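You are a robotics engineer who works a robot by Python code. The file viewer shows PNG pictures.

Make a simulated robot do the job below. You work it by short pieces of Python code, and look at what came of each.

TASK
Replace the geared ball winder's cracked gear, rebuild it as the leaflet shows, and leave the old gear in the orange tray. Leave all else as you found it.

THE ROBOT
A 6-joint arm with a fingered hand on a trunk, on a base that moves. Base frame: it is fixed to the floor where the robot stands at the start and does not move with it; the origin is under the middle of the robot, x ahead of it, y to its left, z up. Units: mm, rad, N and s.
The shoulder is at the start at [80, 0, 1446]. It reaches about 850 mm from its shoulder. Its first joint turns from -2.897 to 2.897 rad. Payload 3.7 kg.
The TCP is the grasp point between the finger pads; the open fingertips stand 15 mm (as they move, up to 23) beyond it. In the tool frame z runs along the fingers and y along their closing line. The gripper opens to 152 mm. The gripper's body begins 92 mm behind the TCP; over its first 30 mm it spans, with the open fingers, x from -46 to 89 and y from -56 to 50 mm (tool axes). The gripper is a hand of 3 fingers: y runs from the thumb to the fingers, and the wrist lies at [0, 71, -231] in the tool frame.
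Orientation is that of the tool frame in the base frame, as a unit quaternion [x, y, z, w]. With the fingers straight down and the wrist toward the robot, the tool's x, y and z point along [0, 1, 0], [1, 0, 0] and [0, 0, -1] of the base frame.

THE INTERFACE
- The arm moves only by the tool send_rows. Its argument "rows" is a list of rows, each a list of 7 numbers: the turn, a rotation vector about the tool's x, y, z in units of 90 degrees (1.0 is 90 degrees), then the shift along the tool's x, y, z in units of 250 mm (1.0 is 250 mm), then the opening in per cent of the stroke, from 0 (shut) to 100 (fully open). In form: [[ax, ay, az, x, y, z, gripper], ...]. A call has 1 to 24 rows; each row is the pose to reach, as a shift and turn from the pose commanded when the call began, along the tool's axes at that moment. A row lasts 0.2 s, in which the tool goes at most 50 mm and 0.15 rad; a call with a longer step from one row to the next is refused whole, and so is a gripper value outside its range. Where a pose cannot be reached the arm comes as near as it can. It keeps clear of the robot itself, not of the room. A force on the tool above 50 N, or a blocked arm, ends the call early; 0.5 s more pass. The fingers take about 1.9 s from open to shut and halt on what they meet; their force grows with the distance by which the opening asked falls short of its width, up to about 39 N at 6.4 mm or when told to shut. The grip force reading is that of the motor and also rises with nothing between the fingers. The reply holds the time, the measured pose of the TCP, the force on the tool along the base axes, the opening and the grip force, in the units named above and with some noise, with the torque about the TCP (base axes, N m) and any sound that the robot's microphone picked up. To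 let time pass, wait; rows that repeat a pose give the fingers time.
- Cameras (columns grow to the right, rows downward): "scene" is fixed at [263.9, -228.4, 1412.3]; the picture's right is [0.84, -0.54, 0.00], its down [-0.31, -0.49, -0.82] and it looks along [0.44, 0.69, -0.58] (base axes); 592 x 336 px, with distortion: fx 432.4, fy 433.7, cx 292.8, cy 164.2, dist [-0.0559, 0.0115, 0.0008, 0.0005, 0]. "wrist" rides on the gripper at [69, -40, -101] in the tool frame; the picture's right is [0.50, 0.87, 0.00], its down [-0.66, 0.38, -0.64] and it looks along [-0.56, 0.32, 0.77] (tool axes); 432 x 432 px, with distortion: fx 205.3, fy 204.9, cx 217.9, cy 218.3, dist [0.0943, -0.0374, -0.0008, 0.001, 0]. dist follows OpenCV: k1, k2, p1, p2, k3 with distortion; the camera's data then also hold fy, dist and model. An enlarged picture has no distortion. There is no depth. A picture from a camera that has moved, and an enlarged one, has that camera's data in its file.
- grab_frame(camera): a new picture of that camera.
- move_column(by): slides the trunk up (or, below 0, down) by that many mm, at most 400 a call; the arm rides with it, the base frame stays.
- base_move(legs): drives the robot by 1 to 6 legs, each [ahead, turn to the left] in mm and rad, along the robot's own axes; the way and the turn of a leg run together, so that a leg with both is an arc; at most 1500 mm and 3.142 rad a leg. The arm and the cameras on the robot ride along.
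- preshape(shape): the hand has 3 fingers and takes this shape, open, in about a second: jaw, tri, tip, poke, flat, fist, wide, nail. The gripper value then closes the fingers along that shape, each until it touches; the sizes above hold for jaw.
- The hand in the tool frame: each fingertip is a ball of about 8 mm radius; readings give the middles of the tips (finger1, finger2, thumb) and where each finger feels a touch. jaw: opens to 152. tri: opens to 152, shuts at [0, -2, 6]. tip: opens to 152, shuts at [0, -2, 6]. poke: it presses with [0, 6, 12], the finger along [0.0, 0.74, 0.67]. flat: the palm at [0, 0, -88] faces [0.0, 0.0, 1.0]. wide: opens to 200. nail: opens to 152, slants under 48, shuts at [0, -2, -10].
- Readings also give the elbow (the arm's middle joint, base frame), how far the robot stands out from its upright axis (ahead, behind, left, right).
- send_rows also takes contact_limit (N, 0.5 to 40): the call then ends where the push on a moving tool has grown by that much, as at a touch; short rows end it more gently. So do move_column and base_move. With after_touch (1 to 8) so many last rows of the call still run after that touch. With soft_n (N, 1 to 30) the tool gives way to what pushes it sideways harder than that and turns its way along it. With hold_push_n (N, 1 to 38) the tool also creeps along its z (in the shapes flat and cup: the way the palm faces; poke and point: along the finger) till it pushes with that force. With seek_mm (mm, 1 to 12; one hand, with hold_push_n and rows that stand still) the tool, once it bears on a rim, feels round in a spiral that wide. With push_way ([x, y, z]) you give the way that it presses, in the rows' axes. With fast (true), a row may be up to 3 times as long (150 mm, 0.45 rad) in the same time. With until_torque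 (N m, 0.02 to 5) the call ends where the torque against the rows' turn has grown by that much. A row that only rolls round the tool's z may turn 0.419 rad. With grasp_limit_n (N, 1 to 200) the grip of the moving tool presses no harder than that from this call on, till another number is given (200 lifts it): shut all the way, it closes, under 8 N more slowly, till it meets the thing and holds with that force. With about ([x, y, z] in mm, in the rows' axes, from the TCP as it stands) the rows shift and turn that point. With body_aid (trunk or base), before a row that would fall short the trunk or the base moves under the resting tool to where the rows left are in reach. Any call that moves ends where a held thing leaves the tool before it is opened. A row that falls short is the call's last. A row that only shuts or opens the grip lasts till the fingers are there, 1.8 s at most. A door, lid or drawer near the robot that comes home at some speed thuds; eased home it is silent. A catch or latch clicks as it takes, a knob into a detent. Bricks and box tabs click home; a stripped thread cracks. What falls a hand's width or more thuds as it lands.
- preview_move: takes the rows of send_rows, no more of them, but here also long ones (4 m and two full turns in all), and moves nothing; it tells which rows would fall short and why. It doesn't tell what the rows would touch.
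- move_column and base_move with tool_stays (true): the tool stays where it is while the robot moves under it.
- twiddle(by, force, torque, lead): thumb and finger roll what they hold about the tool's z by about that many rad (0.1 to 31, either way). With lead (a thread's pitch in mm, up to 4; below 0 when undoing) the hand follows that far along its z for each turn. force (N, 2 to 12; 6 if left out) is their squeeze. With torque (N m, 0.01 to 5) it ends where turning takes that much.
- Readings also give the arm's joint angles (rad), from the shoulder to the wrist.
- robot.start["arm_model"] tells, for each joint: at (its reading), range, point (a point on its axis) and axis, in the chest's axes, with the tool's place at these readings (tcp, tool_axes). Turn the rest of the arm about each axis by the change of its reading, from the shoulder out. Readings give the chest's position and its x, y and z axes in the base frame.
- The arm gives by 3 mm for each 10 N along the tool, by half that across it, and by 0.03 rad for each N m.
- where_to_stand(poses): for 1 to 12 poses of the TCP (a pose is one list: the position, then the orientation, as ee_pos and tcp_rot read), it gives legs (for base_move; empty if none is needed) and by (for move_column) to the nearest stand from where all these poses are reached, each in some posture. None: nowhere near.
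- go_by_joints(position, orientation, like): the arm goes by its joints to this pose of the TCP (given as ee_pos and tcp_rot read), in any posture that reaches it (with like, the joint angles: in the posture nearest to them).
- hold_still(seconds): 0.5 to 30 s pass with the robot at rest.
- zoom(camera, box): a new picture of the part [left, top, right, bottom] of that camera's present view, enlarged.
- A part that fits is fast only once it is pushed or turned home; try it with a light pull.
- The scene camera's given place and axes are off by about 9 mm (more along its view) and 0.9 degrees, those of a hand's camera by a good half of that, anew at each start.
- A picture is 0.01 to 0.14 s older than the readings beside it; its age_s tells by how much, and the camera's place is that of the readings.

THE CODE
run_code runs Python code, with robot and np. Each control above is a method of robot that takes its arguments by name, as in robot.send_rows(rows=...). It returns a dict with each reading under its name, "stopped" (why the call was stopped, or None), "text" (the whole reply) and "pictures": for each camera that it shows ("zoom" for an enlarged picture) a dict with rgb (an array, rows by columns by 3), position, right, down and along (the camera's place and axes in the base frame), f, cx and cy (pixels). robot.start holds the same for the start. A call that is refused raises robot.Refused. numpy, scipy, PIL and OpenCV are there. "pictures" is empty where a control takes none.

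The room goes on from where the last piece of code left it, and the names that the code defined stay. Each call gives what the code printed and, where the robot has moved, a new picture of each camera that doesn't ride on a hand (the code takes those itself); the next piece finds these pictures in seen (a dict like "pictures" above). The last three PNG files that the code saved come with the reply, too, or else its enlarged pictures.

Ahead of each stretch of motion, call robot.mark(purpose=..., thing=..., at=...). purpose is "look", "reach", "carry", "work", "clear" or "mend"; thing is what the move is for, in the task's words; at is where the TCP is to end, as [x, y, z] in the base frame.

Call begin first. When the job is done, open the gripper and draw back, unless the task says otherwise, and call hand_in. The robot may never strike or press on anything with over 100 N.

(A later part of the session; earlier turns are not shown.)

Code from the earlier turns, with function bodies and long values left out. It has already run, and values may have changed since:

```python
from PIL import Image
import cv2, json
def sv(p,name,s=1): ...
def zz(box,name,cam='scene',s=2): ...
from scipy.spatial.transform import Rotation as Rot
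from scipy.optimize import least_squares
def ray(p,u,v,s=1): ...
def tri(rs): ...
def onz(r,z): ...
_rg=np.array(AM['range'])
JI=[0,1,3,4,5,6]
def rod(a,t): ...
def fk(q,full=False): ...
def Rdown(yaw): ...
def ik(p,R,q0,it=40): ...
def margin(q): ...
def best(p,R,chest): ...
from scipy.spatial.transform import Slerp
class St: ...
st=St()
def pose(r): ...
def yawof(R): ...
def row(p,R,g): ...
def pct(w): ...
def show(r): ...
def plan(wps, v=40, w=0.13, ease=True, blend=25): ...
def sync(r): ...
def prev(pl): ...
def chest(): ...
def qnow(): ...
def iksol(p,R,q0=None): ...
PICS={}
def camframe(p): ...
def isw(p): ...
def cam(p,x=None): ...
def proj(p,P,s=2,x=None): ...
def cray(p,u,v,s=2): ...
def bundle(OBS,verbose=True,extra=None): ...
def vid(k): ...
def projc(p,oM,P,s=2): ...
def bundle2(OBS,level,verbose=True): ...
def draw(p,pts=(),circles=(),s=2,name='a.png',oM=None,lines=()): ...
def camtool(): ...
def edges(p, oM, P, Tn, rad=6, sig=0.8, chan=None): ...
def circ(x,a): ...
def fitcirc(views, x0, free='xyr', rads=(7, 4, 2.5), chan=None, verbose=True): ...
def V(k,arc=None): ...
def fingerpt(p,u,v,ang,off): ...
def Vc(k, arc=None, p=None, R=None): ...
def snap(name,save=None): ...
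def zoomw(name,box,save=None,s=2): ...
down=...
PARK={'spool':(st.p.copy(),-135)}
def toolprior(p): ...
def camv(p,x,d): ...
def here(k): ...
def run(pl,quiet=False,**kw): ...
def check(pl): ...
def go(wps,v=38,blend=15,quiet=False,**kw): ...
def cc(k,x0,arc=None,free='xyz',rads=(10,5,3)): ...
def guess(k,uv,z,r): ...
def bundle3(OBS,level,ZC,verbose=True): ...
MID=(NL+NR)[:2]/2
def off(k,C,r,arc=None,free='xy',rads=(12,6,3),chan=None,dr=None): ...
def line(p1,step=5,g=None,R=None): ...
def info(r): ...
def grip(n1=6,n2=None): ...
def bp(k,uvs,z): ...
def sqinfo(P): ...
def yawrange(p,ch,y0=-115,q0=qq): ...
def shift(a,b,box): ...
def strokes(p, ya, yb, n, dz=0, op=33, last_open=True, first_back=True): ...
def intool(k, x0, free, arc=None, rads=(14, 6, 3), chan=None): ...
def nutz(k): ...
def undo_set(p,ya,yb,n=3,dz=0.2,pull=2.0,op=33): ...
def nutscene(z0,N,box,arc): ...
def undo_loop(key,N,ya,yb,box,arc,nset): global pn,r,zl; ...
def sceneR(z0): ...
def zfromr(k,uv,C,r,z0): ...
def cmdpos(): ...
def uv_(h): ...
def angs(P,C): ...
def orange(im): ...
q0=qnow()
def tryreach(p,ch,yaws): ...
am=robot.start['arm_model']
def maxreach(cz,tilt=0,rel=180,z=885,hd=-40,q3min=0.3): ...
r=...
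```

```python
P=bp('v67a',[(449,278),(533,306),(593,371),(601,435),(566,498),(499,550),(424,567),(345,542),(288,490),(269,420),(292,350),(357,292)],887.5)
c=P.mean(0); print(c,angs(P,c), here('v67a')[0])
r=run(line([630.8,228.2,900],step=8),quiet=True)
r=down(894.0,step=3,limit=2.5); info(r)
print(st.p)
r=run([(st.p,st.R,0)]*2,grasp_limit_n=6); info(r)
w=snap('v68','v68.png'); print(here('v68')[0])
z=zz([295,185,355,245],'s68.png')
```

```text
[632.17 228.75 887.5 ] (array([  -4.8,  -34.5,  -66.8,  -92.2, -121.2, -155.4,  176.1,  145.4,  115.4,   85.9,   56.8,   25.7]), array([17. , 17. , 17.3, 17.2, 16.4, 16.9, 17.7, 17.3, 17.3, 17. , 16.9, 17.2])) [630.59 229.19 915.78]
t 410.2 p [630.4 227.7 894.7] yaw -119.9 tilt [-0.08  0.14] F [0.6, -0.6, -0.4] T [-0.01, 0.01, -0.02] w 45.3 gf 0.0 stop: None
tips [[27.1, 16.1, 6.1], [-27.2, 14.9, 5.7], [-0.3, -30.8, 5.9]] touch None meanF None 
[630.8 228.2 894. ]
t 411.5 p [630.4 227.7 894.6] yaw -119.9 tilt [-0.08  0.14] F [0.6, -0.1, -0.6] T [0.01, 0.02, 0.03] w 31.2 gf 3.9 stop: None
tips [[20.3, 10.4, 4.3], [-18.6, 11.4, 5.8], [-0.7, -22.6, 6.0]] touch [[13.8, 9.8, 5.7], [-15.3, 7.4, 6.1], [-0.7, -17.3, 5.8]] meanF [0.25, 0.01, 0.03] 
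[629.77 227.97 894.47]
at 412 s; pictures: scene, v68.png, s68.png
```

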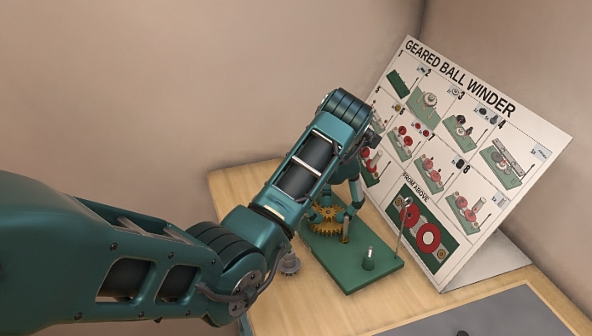

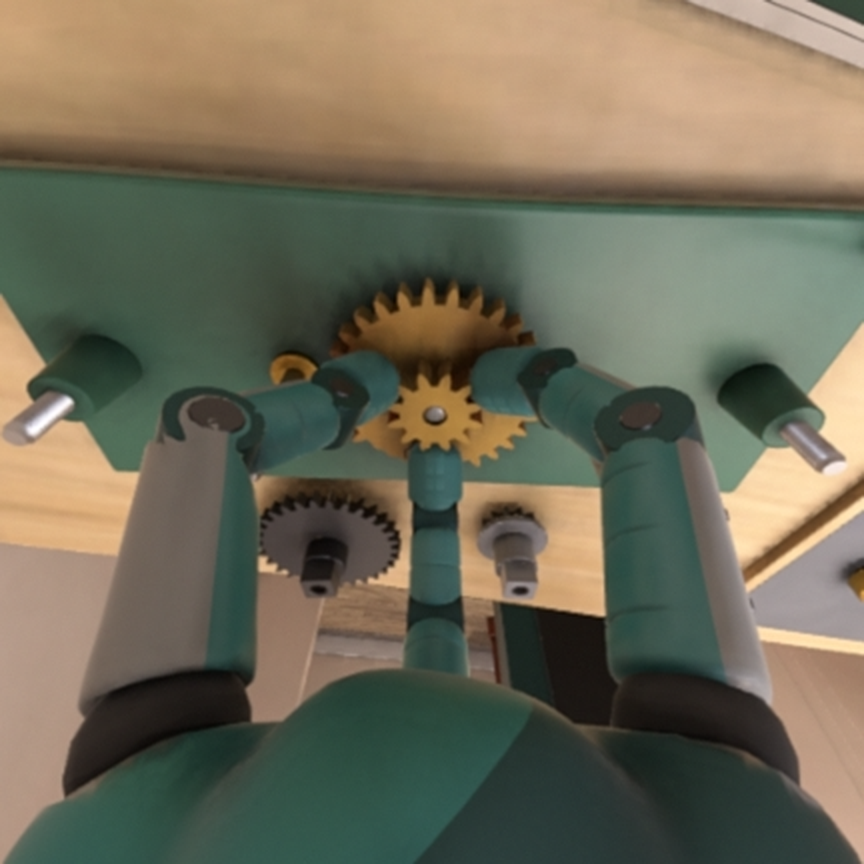

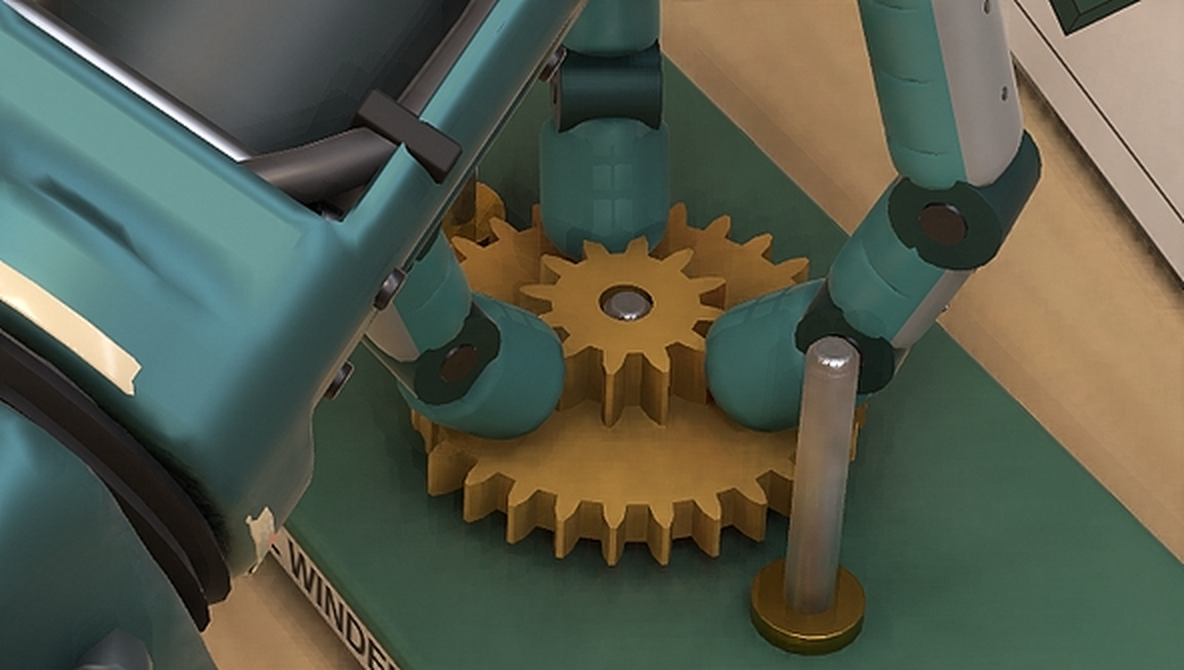

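```python
robot.mark(purpose='carry',thing='cracked gear',at=[650,-500,885])
r=run([(st.p,st.R,0)]*2,grasp_limit_n=10); info(r)
r=run(line([631.0,228.4,922],step=5),contact_limit=8); info(r)
w=snap('v69','v69.png'); print(here('v69')[0])
z=zz([295,175,355,235],'s69.png')
```

```text
t 412.3 p [630.5 227.7 894.6] yaw -119.9 tilt [-0.08  0.14] F [0.0, -0.2, 0.1] T [-0.02, -0.01, -0.02] w 29.3 gf 7.6 stop: None
tips [[19.8, 10.8, 6.5], [-18.6, 11.4, 5.8], [1.0, -22.8, 6.3]] touch [[14.2, 9.4, 6.1], [-14.7, 6.5, 5.2], [-0.6, -17.7, 6.1]] meanF [0.39, 0.02, 0.17] 
t 414.0 p [630.1 228.3 922.9] yaw -119.9 tilt [-0.08  0.14] F [-0.3, -0.6, -0.4] T [-0.01, -0.02, -0.01] w 29.4 gf 10.1 stop: None
tips [[18.6, 10.6, 5.4], [-17.9, 11.3, 3.7], [1.0, -22.8, 6.3]] touch [[15.0, 9.3, 5.1], [-15.1, 7.6, 4.4], [-1.3, -17.1, 5.0]] meanF None 
[630.02 228.67 922.43]
at 414 s; pictures: scene, v69.png, s69.png
```

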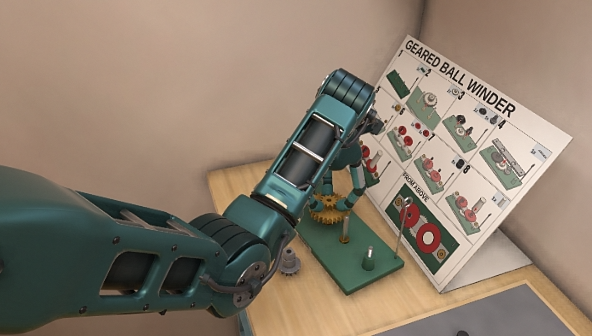

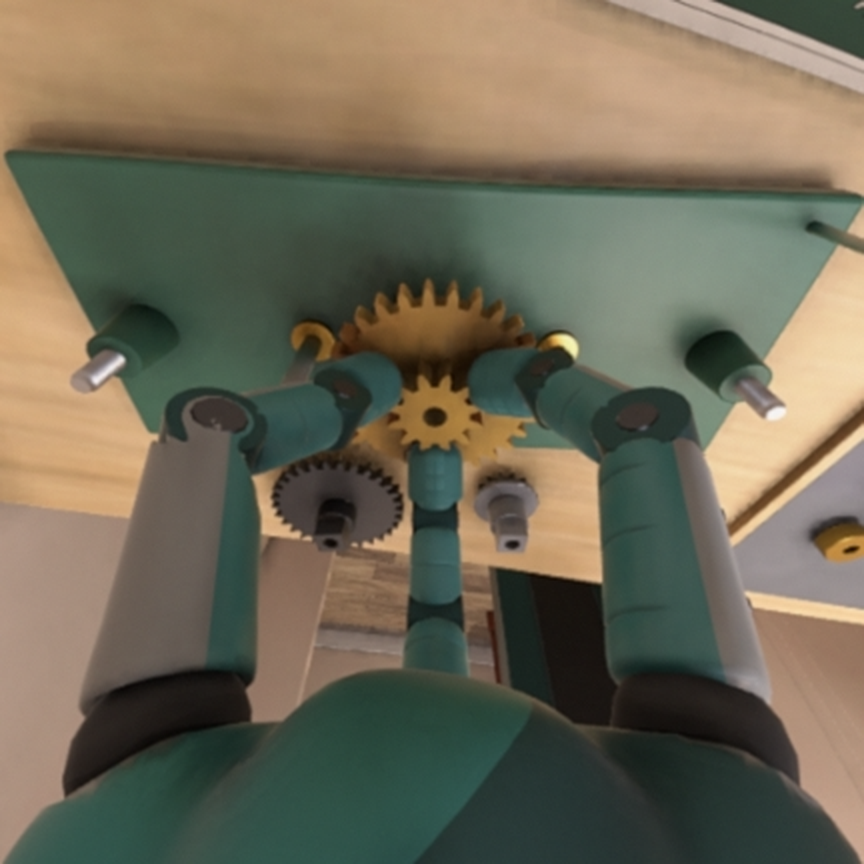

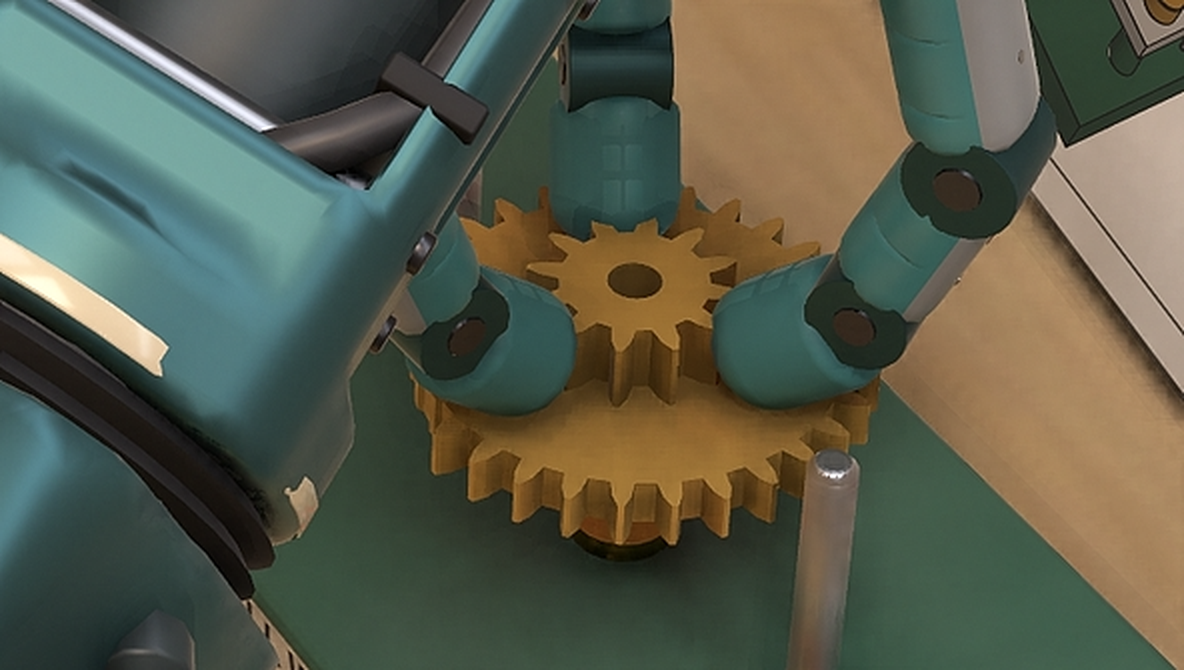

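```python
wps=[([631,228.4,958],None,None),([570,180,985],-124,None),([545,0,1020],-143,None),([570,-250,1035],-172,None),([618,-435,1035],-192,None)]
pl=plan(wps,v=42,blend=25); print(len(pl))
ch=chest()[0]; q=qnow()
for p,R,g in pl:
    q,ok=ik(p-ch,R,q); print(p.round(),round(yawof(R)),ok,q.round(2),round(margin(q),2))
```

```text
19
[631. 228. 942.] -120 True [-0.36  0.66  0.    1.48  0.42 -1.56  2.58] 0.43
[612. 213. 967.] -121 True [-0.34  0.63  0.    1.64  0.42 -1.68  2.64] 0.32
[582. 188. 980.] -123 True [-0.32  0.56  0.    1.84  0.42 -1.8   2.7 ] 0.21
[566. 154. 990.] -127 True [-0.25  0.53  0.    1.97  0.44 -1.89  2.73] 0.12
[561. 114. 998.] -131 True [-0.16  0.51  0.    2.05  0.46 -1.95  2.76] 0.06
[ 555.   73. 1006.] -135 True [-0.07  0.5   0.    2.12  0.48 -2.    2.77] 0.0
[ 550.   33. 1014.] -140 False [ 0.04  0.5   0.    2.16  0.51 -2.01  2.78] 0.0
[ 547.   -8. 1020.] -144 False [ 0.14  0.51  0.    2.18  0.54 -2.01  2.79] 0.0
[ 550.  -49. 1023.] -149 False [ 0.25  0.53  0.    2.15  0.55 -2.01  2.77] 0.0
[ 554.  -90. 1025.] -153 False [ 0.34  0.56  0.    2.11  0.56 -2.01  2.76] 0.0
[ 558. -131. 1028.] -158 False [ 0.43  0.59  0.    2.04  0.55 -2.01  2.74] 0.0
[ 562. -172. 1030.] -163 False [ 0.51  0.63  0.    1.97  0.54 -2.01  2.72] 0.0
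[ 566. -213. 1033.] -168 True [ 0.58  0.67  0.    1.87  0.52 -1.97  2.7 ] 0.04
[ 572. -254. 1035.] -172 True [ 0.64  0.73  0.    1.76  0.5  -1.91  2.68] 0.1
[ 582. -295. 1035.] -177 True [ 0.69  0.79  0.    1.62  0.47 -1.83  2.65] 0.18
[ 592. -335. 1035.] 179 True [ 0.73  0.86  0.    1.45  0.44 -1.73  2.63] 0.28
[ 602. -375. 1035.] 175 True [ 0.77  0.95  0.    1.25  0.41 -1.61  2.61] 0.39
[ 613. -415. 1035.] 170 True [ 0.8   1.06  0.    0.99  0.39 -1.47  2.59] 0.41
[ 618. -435. 1035.] 168 True [ 0.81  1.14  0.    0.83  0.38 -1.37  2.58] 0.42
at 414 s; pictures: none, as the robot has not moved
```

```python
wps=[([631,228.4,958],None,None),([585,170,970],-124,None),([583,20,980],-141,None),([592,-200,1008],-165,None),([618,-435,1035],-192,None)]
pl=plan(wps,v=40,blend=20); print(len(pl))
q=qnow(); m=[]
for p,R,g in pl:
    q,ok=ik(p-ch,R,q); m.append((ok,round(margin(q),2)))
print(m, [p.round() for p,_,_ in pl[:4]])
assert all(o and v>0.05 for o,v in m)
r=run(check(pl)); info(r)
w=snap('t1','t1.png'); print(here('t1')[0])
```

```text
20
[(True, np.float64(0.43)), (True, np.float64(0.35)), (True, np.float64(0.26)), (True, np.float64(0.2)), (True, np.float64(0.17)), (True, np.float64(0.14)), (True, np.float64(0.12)), (True, np.float64(0.11)), (True, np.float64(0.1)), (True, np.float64(0.09)), (True, np.float64(0.1)), (True, np.float64(0.11)), (True, np.float64(0.14)), (True, np.float64(0.17)), (True, np.float64(0.22)), (True, np.float64(0.28)), (True, np.float64(0.36)), (True, np.float64(0.4)), (True, np.float64(0.41)), (True, np.float64(0.42))] [array([631., 228., 941.]), array([618., 212., 961.]), array([595., 183., 967.]), array([585., 148., 971.])]
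t 418.5 p [ 616.5 -435.5 1033.2] yaw 168.3 tilt [-0.13  0.34] F [0.3, 0.3, -0.4] T [-0.02, 0.01, 0.0] w 29.4 gf 10.0 stop: None
tips [[18.6, 10.6, 5.4], [-17.9, 11.3, 3.7], [0.3, -20.4, 5.8]] touch [[14.2, 9.0, 5.0], [-14.4, 9.0, 5.0], [-0.7, -16.7, 4.5]] meanF None 
[ 615.59 -435.41 1033.07]
at 419 s; pictures: scene, t1.png
```

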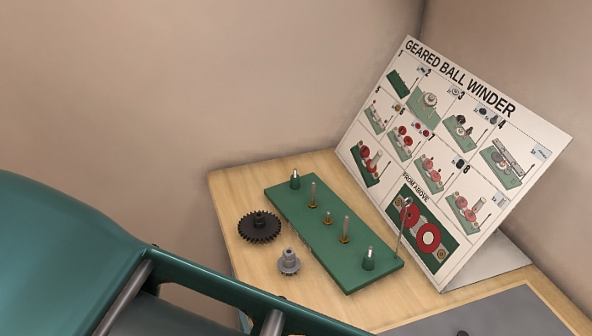

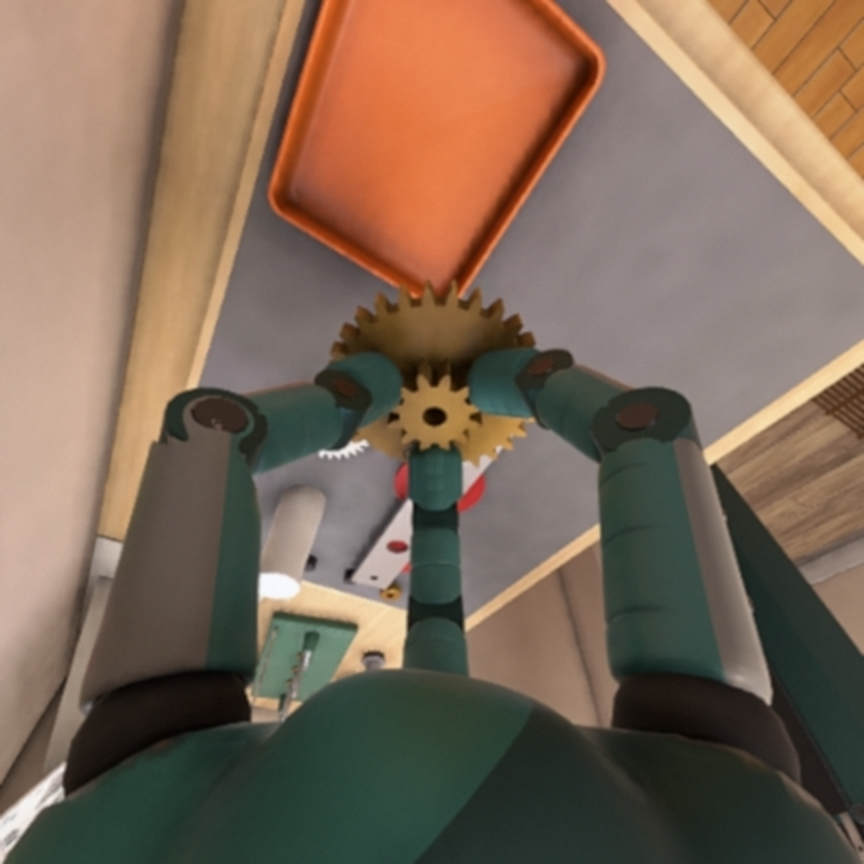

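```python
for z in (872,878):
    print(z,bp('t1',[(266,200),(446,312),(609,58),(322,0),(556,0)],z))
print('floor',bp('t1',[(289,192),(588,58),(455,278),(340,10)],858))
zoomw('t1a',[110,0,330,220],'t1a.png')
S22=zz([280,165,380,265],'s70.png'); PICS['S22']=S22
S23=zz([230,200,310,280],'s71.png'); PICS['S23']=S23
```

```text
872 [[ 717.13 -438.27  872.  ]
 [ 599.86 -409.5   872.  ]
 [ 567.05 -547.34  872.  ]
 [ 697.31 -524.68  872.  ]
 [ 599.77 -556.41  872.  ]]
878 [[ 715.46 -440.03  878.  ]
 [ 600.8  -411.9   878.  ]
 [ 568.72 -546.67  878.  ]
 [ 696.08 -524.51  878.  ]
 [ 600.72 -555.54  878.  ]]
floor [[ 708.57 -442.75  858.  ]
 [ 572.96 -545.83  858.  ]
 [ 599.56 -427.92  858.  ]
 [ 691.76 -524.48  858.  ]]
at 419 s; pictures: t1a.png, s70.png, s71.png
```

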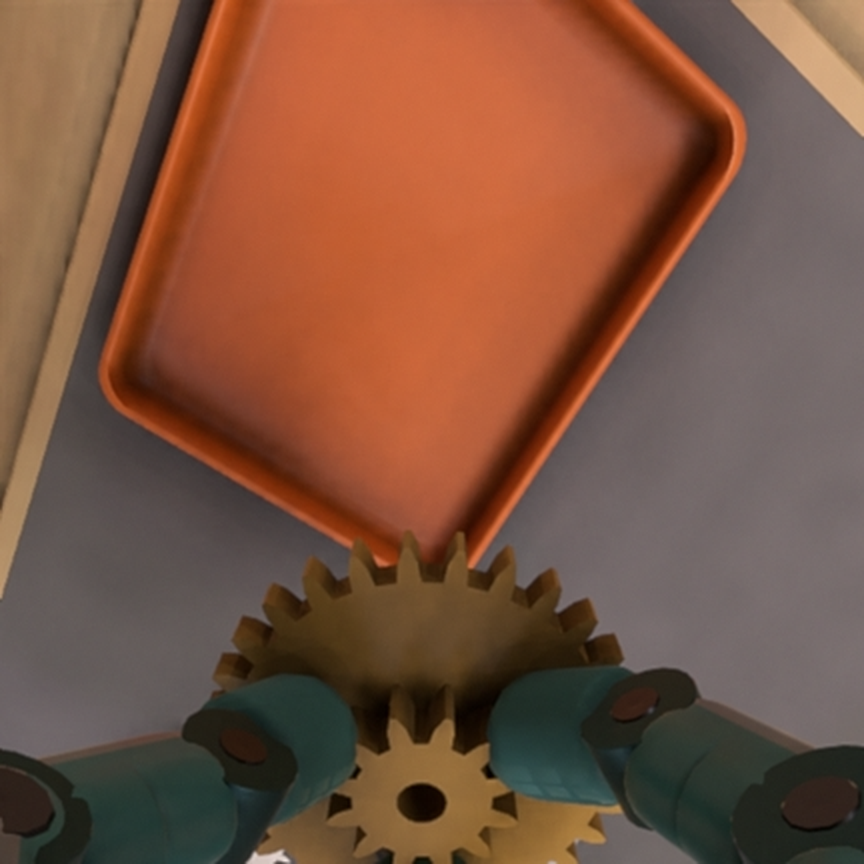

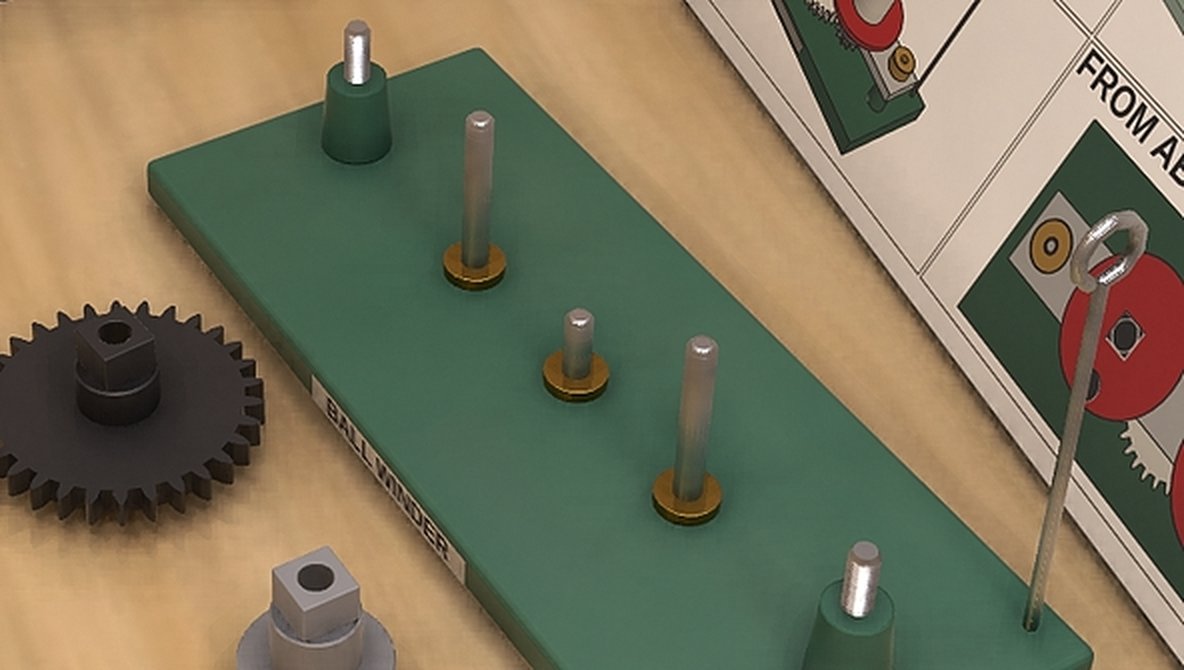

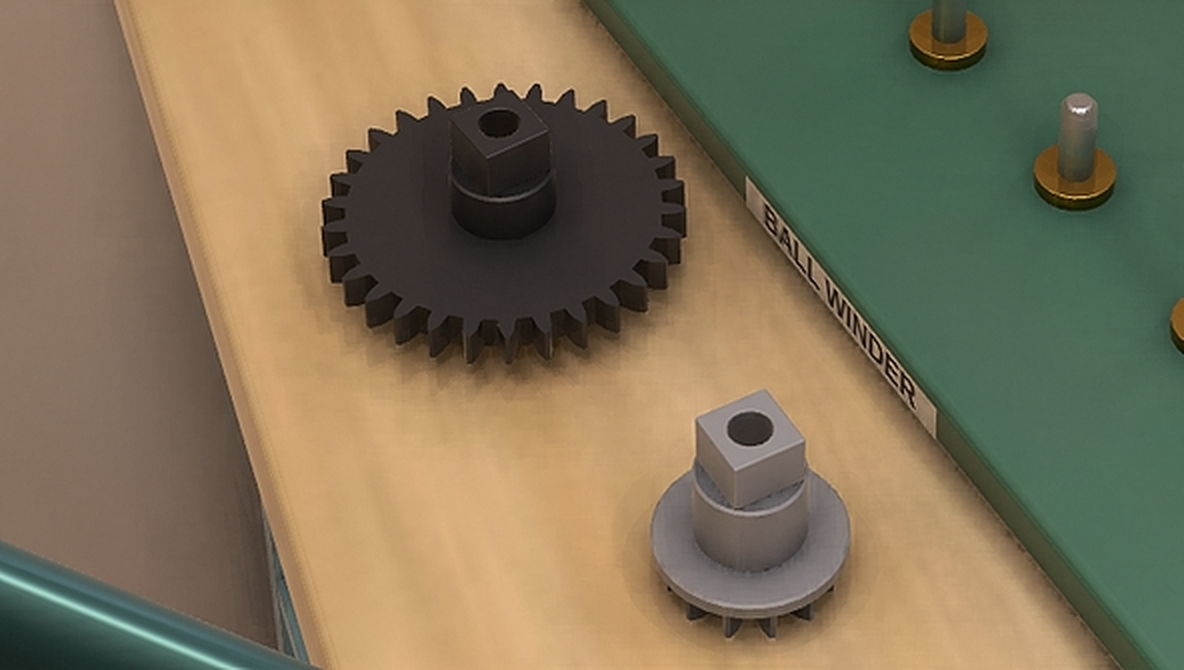

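```python
TR=np.array([640,-476.])
def Rlean(yaw,tilt,hd=-44):
    u=np.array([np.cos(np.radians(hd)),np.sin(np.radians(hd)),0]); return Rot.from_rotvec(-np.radians(tilt)*np.cross([0,0,1],u)).as_matrix()@Rdown(yaw)
ch=chest()[0]; print(ch)
for z in (1035,1060):
  for yaw in (-200,-207,-214):
    o=[]
    for t in (2,4,6,8):
        q,ok=ik(np.r_[TR,z]-ch,Rlean(yaw,t),qnow()); o.append((t,bool(ok),round(float(q[3]),2),round(float(q[6]),2)))
    print(z,yaw,o)
```

```text
[  69.7    0.  1310.3]
1035 -200 [(2, False, 0.17, 2.56), (4, True, 0.39, 2.59), (6, True, 0.59, 2.61), (8, True, 0.71, 2.62)]
1035 -207 [(2, False, 0.3, 2.73), (4, True, 0.5, 2.76), (6, True, 0.65, 2.77), (8, True, 0.75, 2.77)]
1035 -214 [(2, False, 0.24, 2.89), (4, True, 0.55, 2.92), (6, True, 0.68, 2.92), (8, True, 0.78, 2.92)]
1060 -200 [(2, False, 0.33, 2.61), (4, True, 0.45, 2.61), (6, True, 0.62, 2.63), (8, True, 0.74, 2.64)]
1060 -207 [(2, False, 0.24, 2.74), (4, True, 0.53, 2.77), (6, True, 0.67, 2.78), (8, True, 0.78, 2.79)]
1060 -214 [(2, True, 0.36, 2.91), (4, True, 0.58, 2.93), (6, True, 0.71, 2.93), (8, True, 0.8, 2.93)]
at 419 s; pictures: none, as the robot has not moved
```

```python
RT=Rlean(-206,4.3)
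r=go([(np.r_[TR,1035],RT,None)],v=20); info(r)
r=robot.move_column(by=-120); print(r['stopped'])
st.last=r; st.p=st.p+np.array([0,0,-120.]); show(r) if False else None
print(r['ee_pos'],r['chest position'],cmdpos())
w=snap('t2','t2.png'); print(here('t2')[0])
```

```text
t 419.9 p [ 639.4 -477.  1033.1] yaw 154.2 tilt [ 3.26 -2.82] F [-0.8, -0.7, -0.2] T [-0.01, 0.01, -0.05] w 30.4 gf 10.2 stop: None
tips [[19.1, 10.9, 5.7], [-18.2, 9.7, 4.9], [0.3, -20.4, 5.8]] touch [[14.3, 9.2, 5.7], [-14.3, 8.2, 4.7], [-1.0, -17.2, 5.0]] meanF None 
None
[640.5, -478.3, 914.0] [70.2, 1.0, 1190.0] [ 640.1  -476.32  912.85]
[ 640.08 -477.79  913.22]
at 422 s; pictures: scene, t2.png
```

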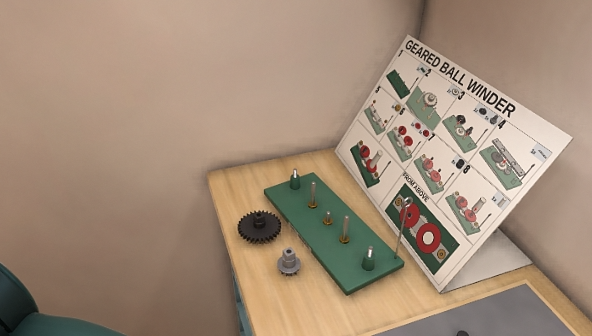

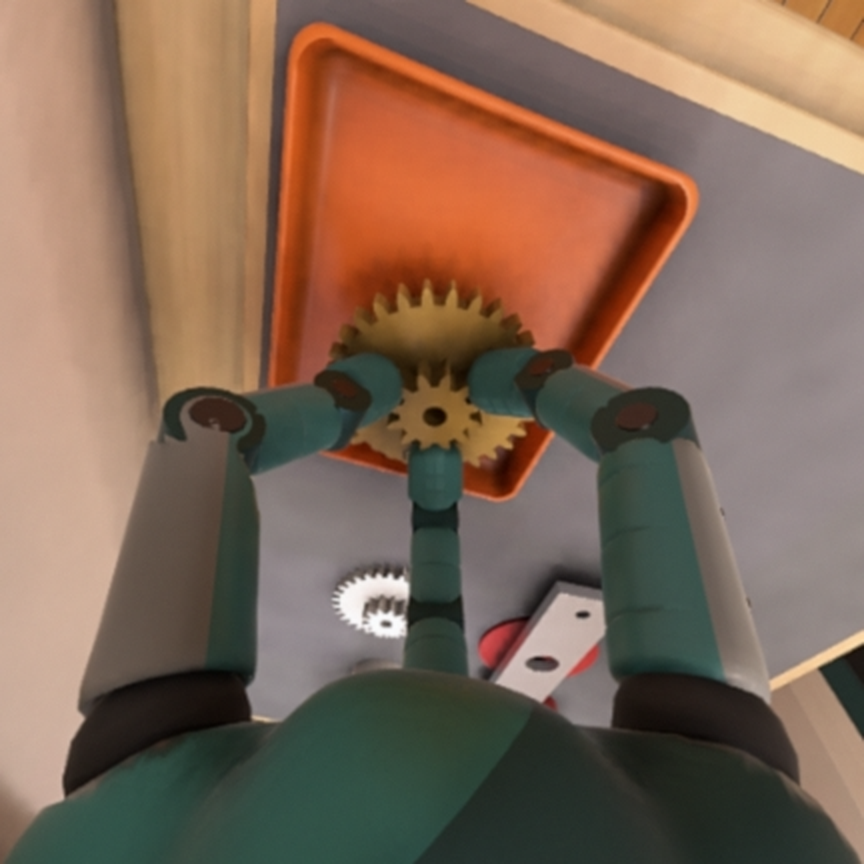

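```python
for z in (872,878): print(z,bp('t2',[(507,503),(702,185),(296,12),(330,455),(270,380)],z))
print(here('t2')[0]+here('t2')[1]@np.array([0,0,26.]))
```

```text
872 [[ 599.54 -403.13  872.  ]
 [ 566.4  -546.03  872.  ]
 [ 685.68 -575.44  872.  ]
 [ 690.73 -425.32  872.  ]
 [ 712.91 -464.76  872.  ]]
878 [[ 601.1  -409.15  878.  ]
 [ 569.24 -546.48  878.  ]
 [ 683.89 -574.75  878.  ]
 [ 688.74 -430.48  878.  ]
 [ 710.06 -468.38  878.  ]]
[ 641.56 -479.03  887.29]
at 422 s; pictures: none, as the robot has not moved
```

```python
def col(by,**kw):
    z0=st.last['chest position'][2]
    r=robot.move_column(by=by,**kw); st.last=r
    if not kw.get('tool_stays'):
        st.p=st.p+np.array([0,0,by if not r['stopped'] else r['chest position'][2]-z0])
    print(r['stopped'],r['ee_pos'],r['chest position'],r['wrist_force'],'cmd',st.p,cmdpos()); return r
r=col(-32,contact_limit=2.5)
w=snap('t3','t3.png'); print(here('t3')[0])
```

```text
the force on the tool changed by as much as was asked; the commanded pose is now the measured one [639.6, -477.2, 888.2] [69.9, -0.3, 1164.0] [0.1, -0.3, 0.9] cmd [ 640. -476.  889.] [ 640.05 -476.95  887.68]
[ 639.57 -476.8   887.95]
at 424 s; pictures: scene, t3.png
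```

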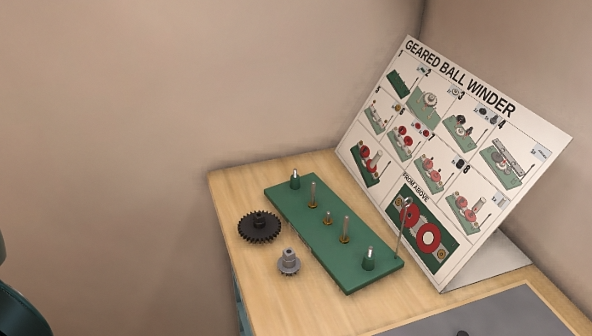

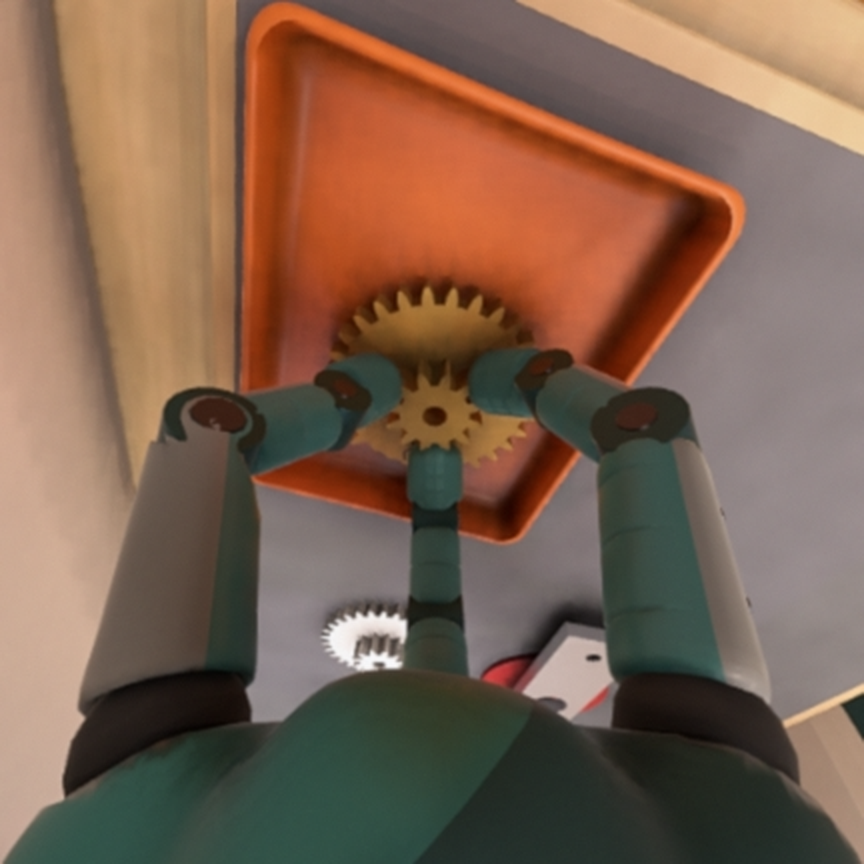

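```python
sync(st.last); st.p=cmdpos(); print(st.p,yawof(st.R))
def rect(k,C,z,half=50,ppm=8):
    # top view of the plane z round C; picture right = -y, up = +x
    p,oM,_=V(k); n=int(2*half*ppm); a=(np.arange(n)-(n-1)/2)/ppm
    X=C[0]-a[:,None]+0*a[None,:]; Y=C[1]-a[None,:]+0*a[:,None]
    uv=projc(p,oM,np.c_[X.ravel(),Y.ravel(),np.full(n*n,z)],1).astype(np.float32)
    return cv2.remap(p['rgb'],uv[:,0].reshape(n,n),uv[:,1].reshape(n,n),cv2.INTER_CUBIC)
def unrect(uvs,C,half=50,ppm=8):
    n=int(2*half*ppm); uvs=np.array(uvs,float); return np.c_[C[0]-(uvs[:,1]-(n-1)/2)/ppm,C[1]-(uvs[:,0]-(n-1)/2)/ppm]
NG=np.array([672,-288.])
Image.fromarray(np.hstack([rect('m2a',NG,874.9,50,6),rect('m18',NG,874.9,50,6)])).save('a.png')
Image.fromarray(np.hstack([rect('m2a',NG,863.5,50,6),rect('m18',NG,863.5,50,6)])).save('b.png')
```

```text
[ 640.03 -476.97  887.68] 154.36476861405356
at 424 s; pictures: scene, a.png, b.png
```

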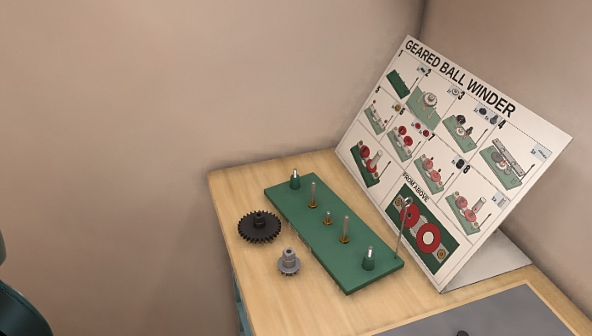

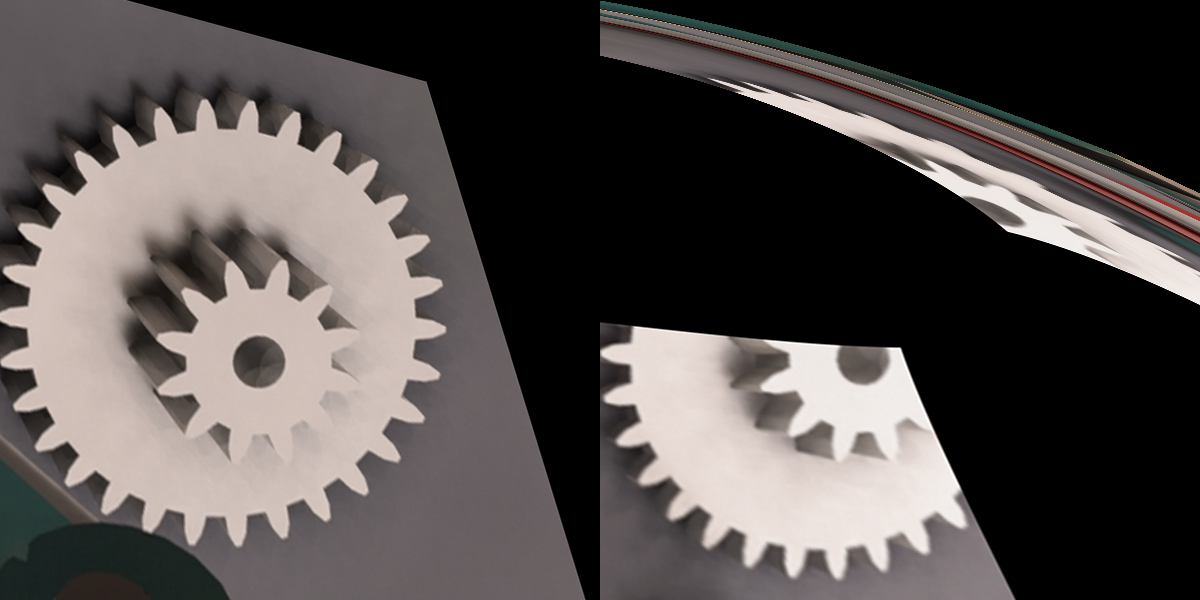

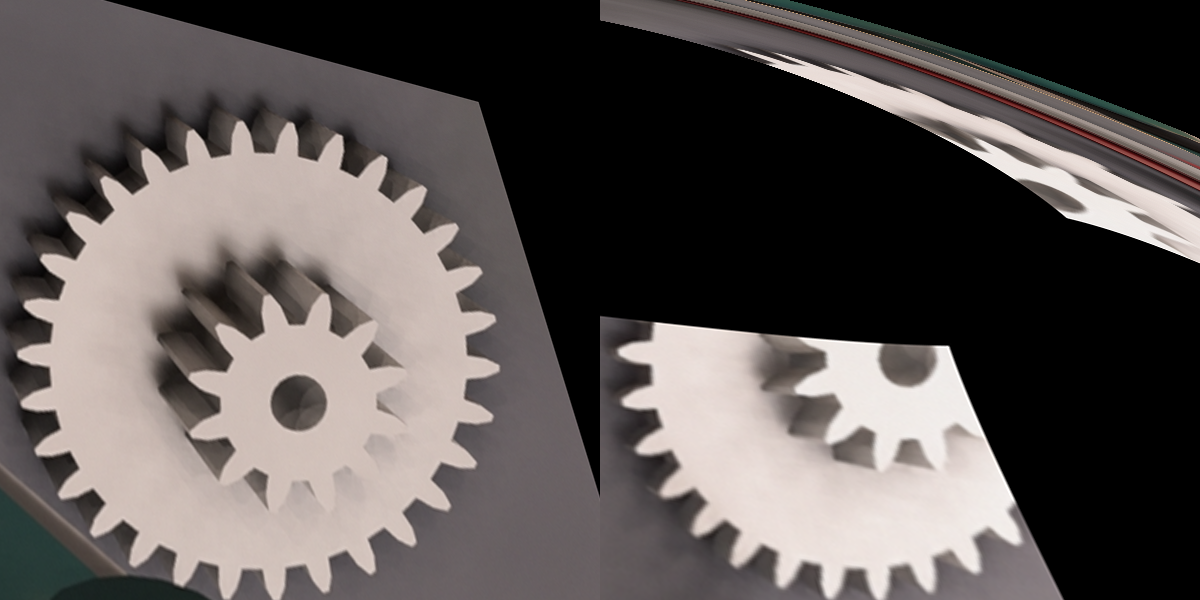

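```python
NG=np.array([661.7,-281.3])
robot.mark(purpose='clear',thing='cracked gear',at=[636,-472,922])
r=run([(st.p,st.R,pct(40)),(st.p+[0,0,1.5],st.R,pct(46))],quiet=True); info(r)
r=go([([637,-474,922],None,None)],v=18); info(r)
w=snap('t4','t4.png')
robot.mark(purpose='reach',thing='new gear',at=[*NG,882])
r=go([([648,-390,930],Rlean(-194,1),None),(np.r_[NG,925],-179,None),(np.r_[NG,903],-179,None)],v=36,blend=12); info(r)
w=snap('g1','g1.png'); print(here('g1')[0])
zoomw('g1a',[160,120,276,236],'g1a.png');
```

```text
tips [[27.2, 14.4, 6.3], [-25.8, 15.4, 5.9], [-0.2, -31.4, 6.2]] touch None meanF None 
t 426.9 p [ 636.8 -475.3  921.9] yaw 154.4 tilt [ 3.36 -2.76] F [0.3, -0.2, -0.4] T [-0.03, 0.0, 0.0] w 45.2 gf 0.1 stop: None
tips [[26.8, 16.2, 6.2], [-27.2, 15.9, 6.5], [0.1, -31.9, 5.4]] touch None meanF None 
t 428.9 p [ 662.9 -281.1  901. ] yaw -179.2 tilt [ 0.24 -0.08] F [-0.2, 0.2, -0.3] T [0.03, 0.01, 0.01] w 45.2 gf 0.0 stop: None
tips [[26.8, 16.2, 6.2], [-27.2, 15.9, 6.5], [0.1, -31.9, 5.4]] touch None meanF None 
[ 662.23 -281.25  900.91]
at 429 s; pictures: scene, t4.png, g1.png, g1a.png
```

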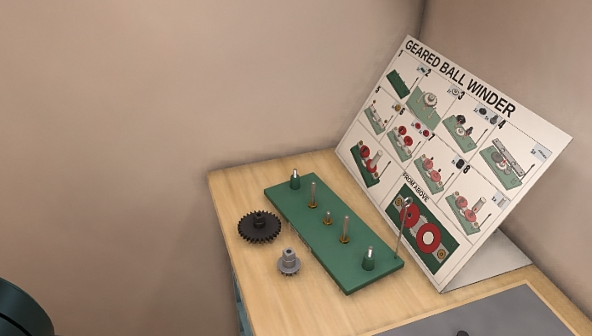

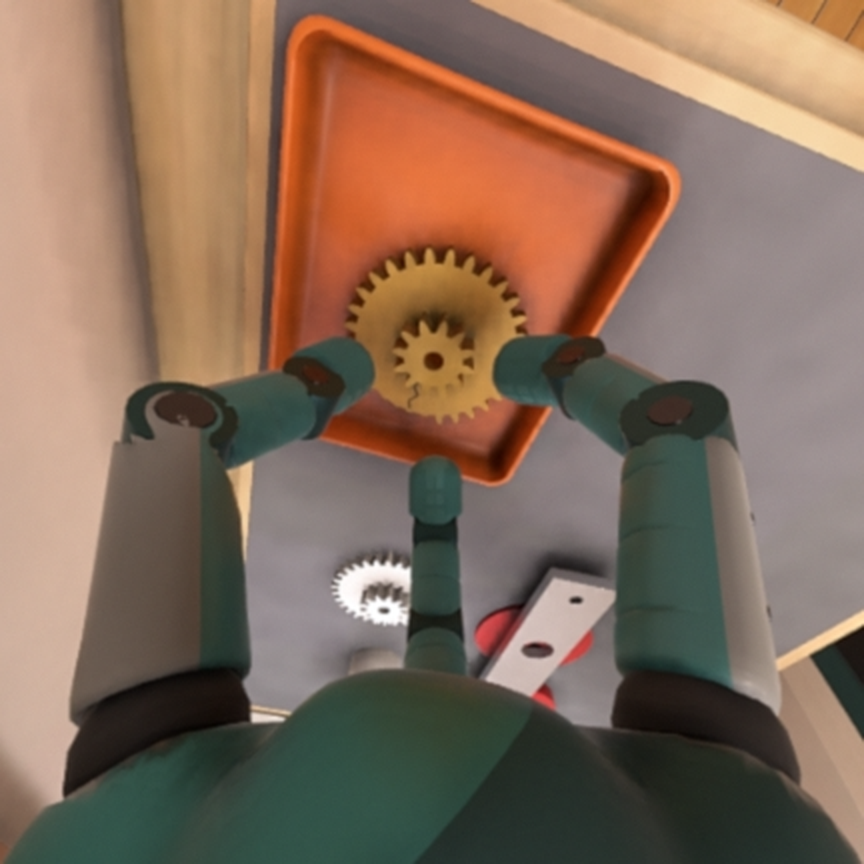

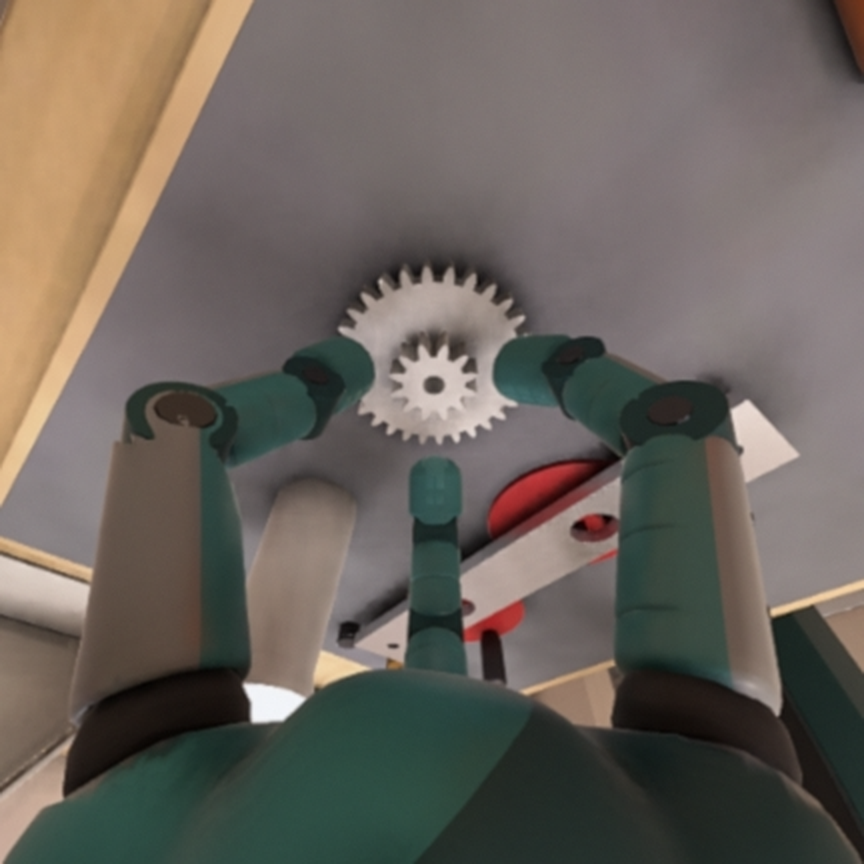

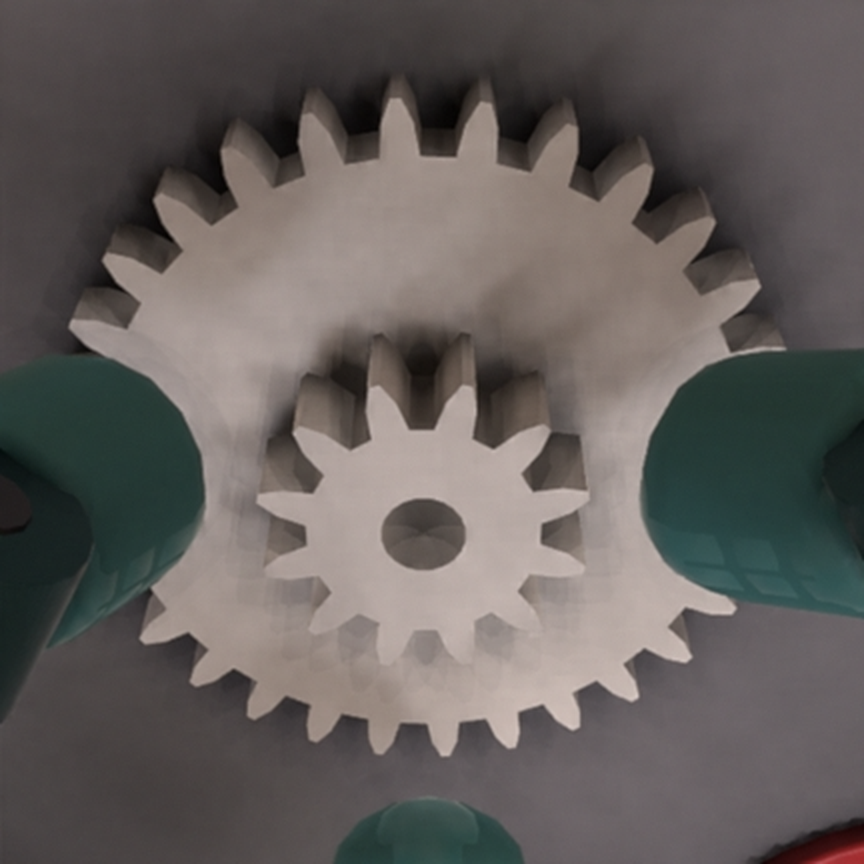

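```python
def gearfit(k,uvs,z,n,rt=None,quiet=False):
    # tooth tips picked by eye -> centre, tip radius, phase (deg, mod 360/n)
    P=bp(k,uvs,z)[:,:2]; A=np.c_[2*P,np.ones(len(P))]; s=np.linalg.lstsq(A,(P**2).sum(1),rcond=None)[0]; c=s[:2]
    d=P-c; a=np.arctan2(d[:,1],d[:,0]); ph=np.angle(np.mean(np.exp(1j*n*a)))/n; idx=np.round((a-ph)/(2*np.pi/n))
    def f(x): 
        aa=x[2]+idx*2*np.pi/n; return (x[:2]+x[3]*np.c_[np.cos(aa),np.sin(aa)]-P).ravel()
    s=least_squares(f,[*c,ph,np.linalg.norm(d,axis=1).mean()],loss='soft_l1',f_scale=0.2)
    if not quiet: print('centre',s.x[:2],'phase %.2f r %.2f rms %.2f'%(np.degrees(s.x[2]),s.x[3],np.std(s.fun)))
    return s.x[:2],np.degrees(s.x[2]),s.x[3]
big=[(72,324),(105,262),(157,202),(223,154),(304,120),(396,100),(490,103),(572,127),(651,170),(714,223),(759,283),(734,610),(689,658),(634,698),(574,727),(511,747),(445,755),(381,753),(314,740),(252,717),(193,683),(141,640)]
small=[(374,387),(468,386),(547,428),(588,496),(583,568),(537,630),(467,662),(386,663),(312,630),(265,571),(258,497),(296,432)]
for z in (863.5,865): gearfit('g1a',big,z,30)
for z in (874.9,876.5): gearfit('g1a',small,z,12)
print(here('g1a')[0])
print(fitcirc([V('g1a')],[661.7,-281.3,875.5,4.5],'xyr'))
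```

```text
centre [ 662.51 -280.45] phase 4.32 r 39.84 rms 0.21
centre [ 662.95 -281.21] phase 4.32 r 39.44 rms 0.20
centre [ 662.55 -280.44] phase -13.77 r 17.23 rms 0.10
centre [ 663.05 -281.32] phase -13.77 r 17.03 rms 0.10
[ 662.23 -281.25  900.91]
circle [ 662.74 -280.69  875.5     4.31] n 90 med 0.04
[ 662.74 -280.69  875.5     4.31]
at 429 s; pictures: none, as the robot has not moved
```

```python
p=np.array([NG[0]+0.2,NG[1]+0.9,890]); r=run(line(p,step=7),quiet=True)
r=down(883.5,step=3,limit=2.5); info(r); print(st.p)
r=run([(st.p,st.R,0)]*2,grasp_limit_n=6); info(r)
w=snap('g2','g2.png'); print(here('g2')[0])
```

```text
t 430.7 p [ 662.4 -279.8  883.4] yaw -179.2 tilt [ 0.24 -0.08] F [0.4, 0.5, -0.2] T [0.0, -0.01, 0.0] w 45.2 gf 0.1 stop: None
tips [[26.8, 16.2, 6.2], [-27.2, 15.9, 6.5], [0.1, -31.9, 5.4]] touch None meanF None 
[ 661.9 -280.4  883.5]
t 432.1 p [ 662.3 -279.8  883.2] yaw -179.2 tilt [ 0.24 -0.08] F [0.3, 0.1, 0.4] T [-0.01, -0.02, -0.03] w 26.9 gf 6.2 stop: None
tips [[19.3, 11.0, 6.1], [-19.6, 11.4, 6.4], [-0.4, -21.9, 5.9]] touch [[15.2, 7.4, 6.4], [-15.5, 6.7, 5.2], [-0.9, -16.8, 6.2]] meanF [0.1, -0.03, 0.15] 
[ 662.21 -279.33  883.19]
at 432 s; pictures: scene, g2.png
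```

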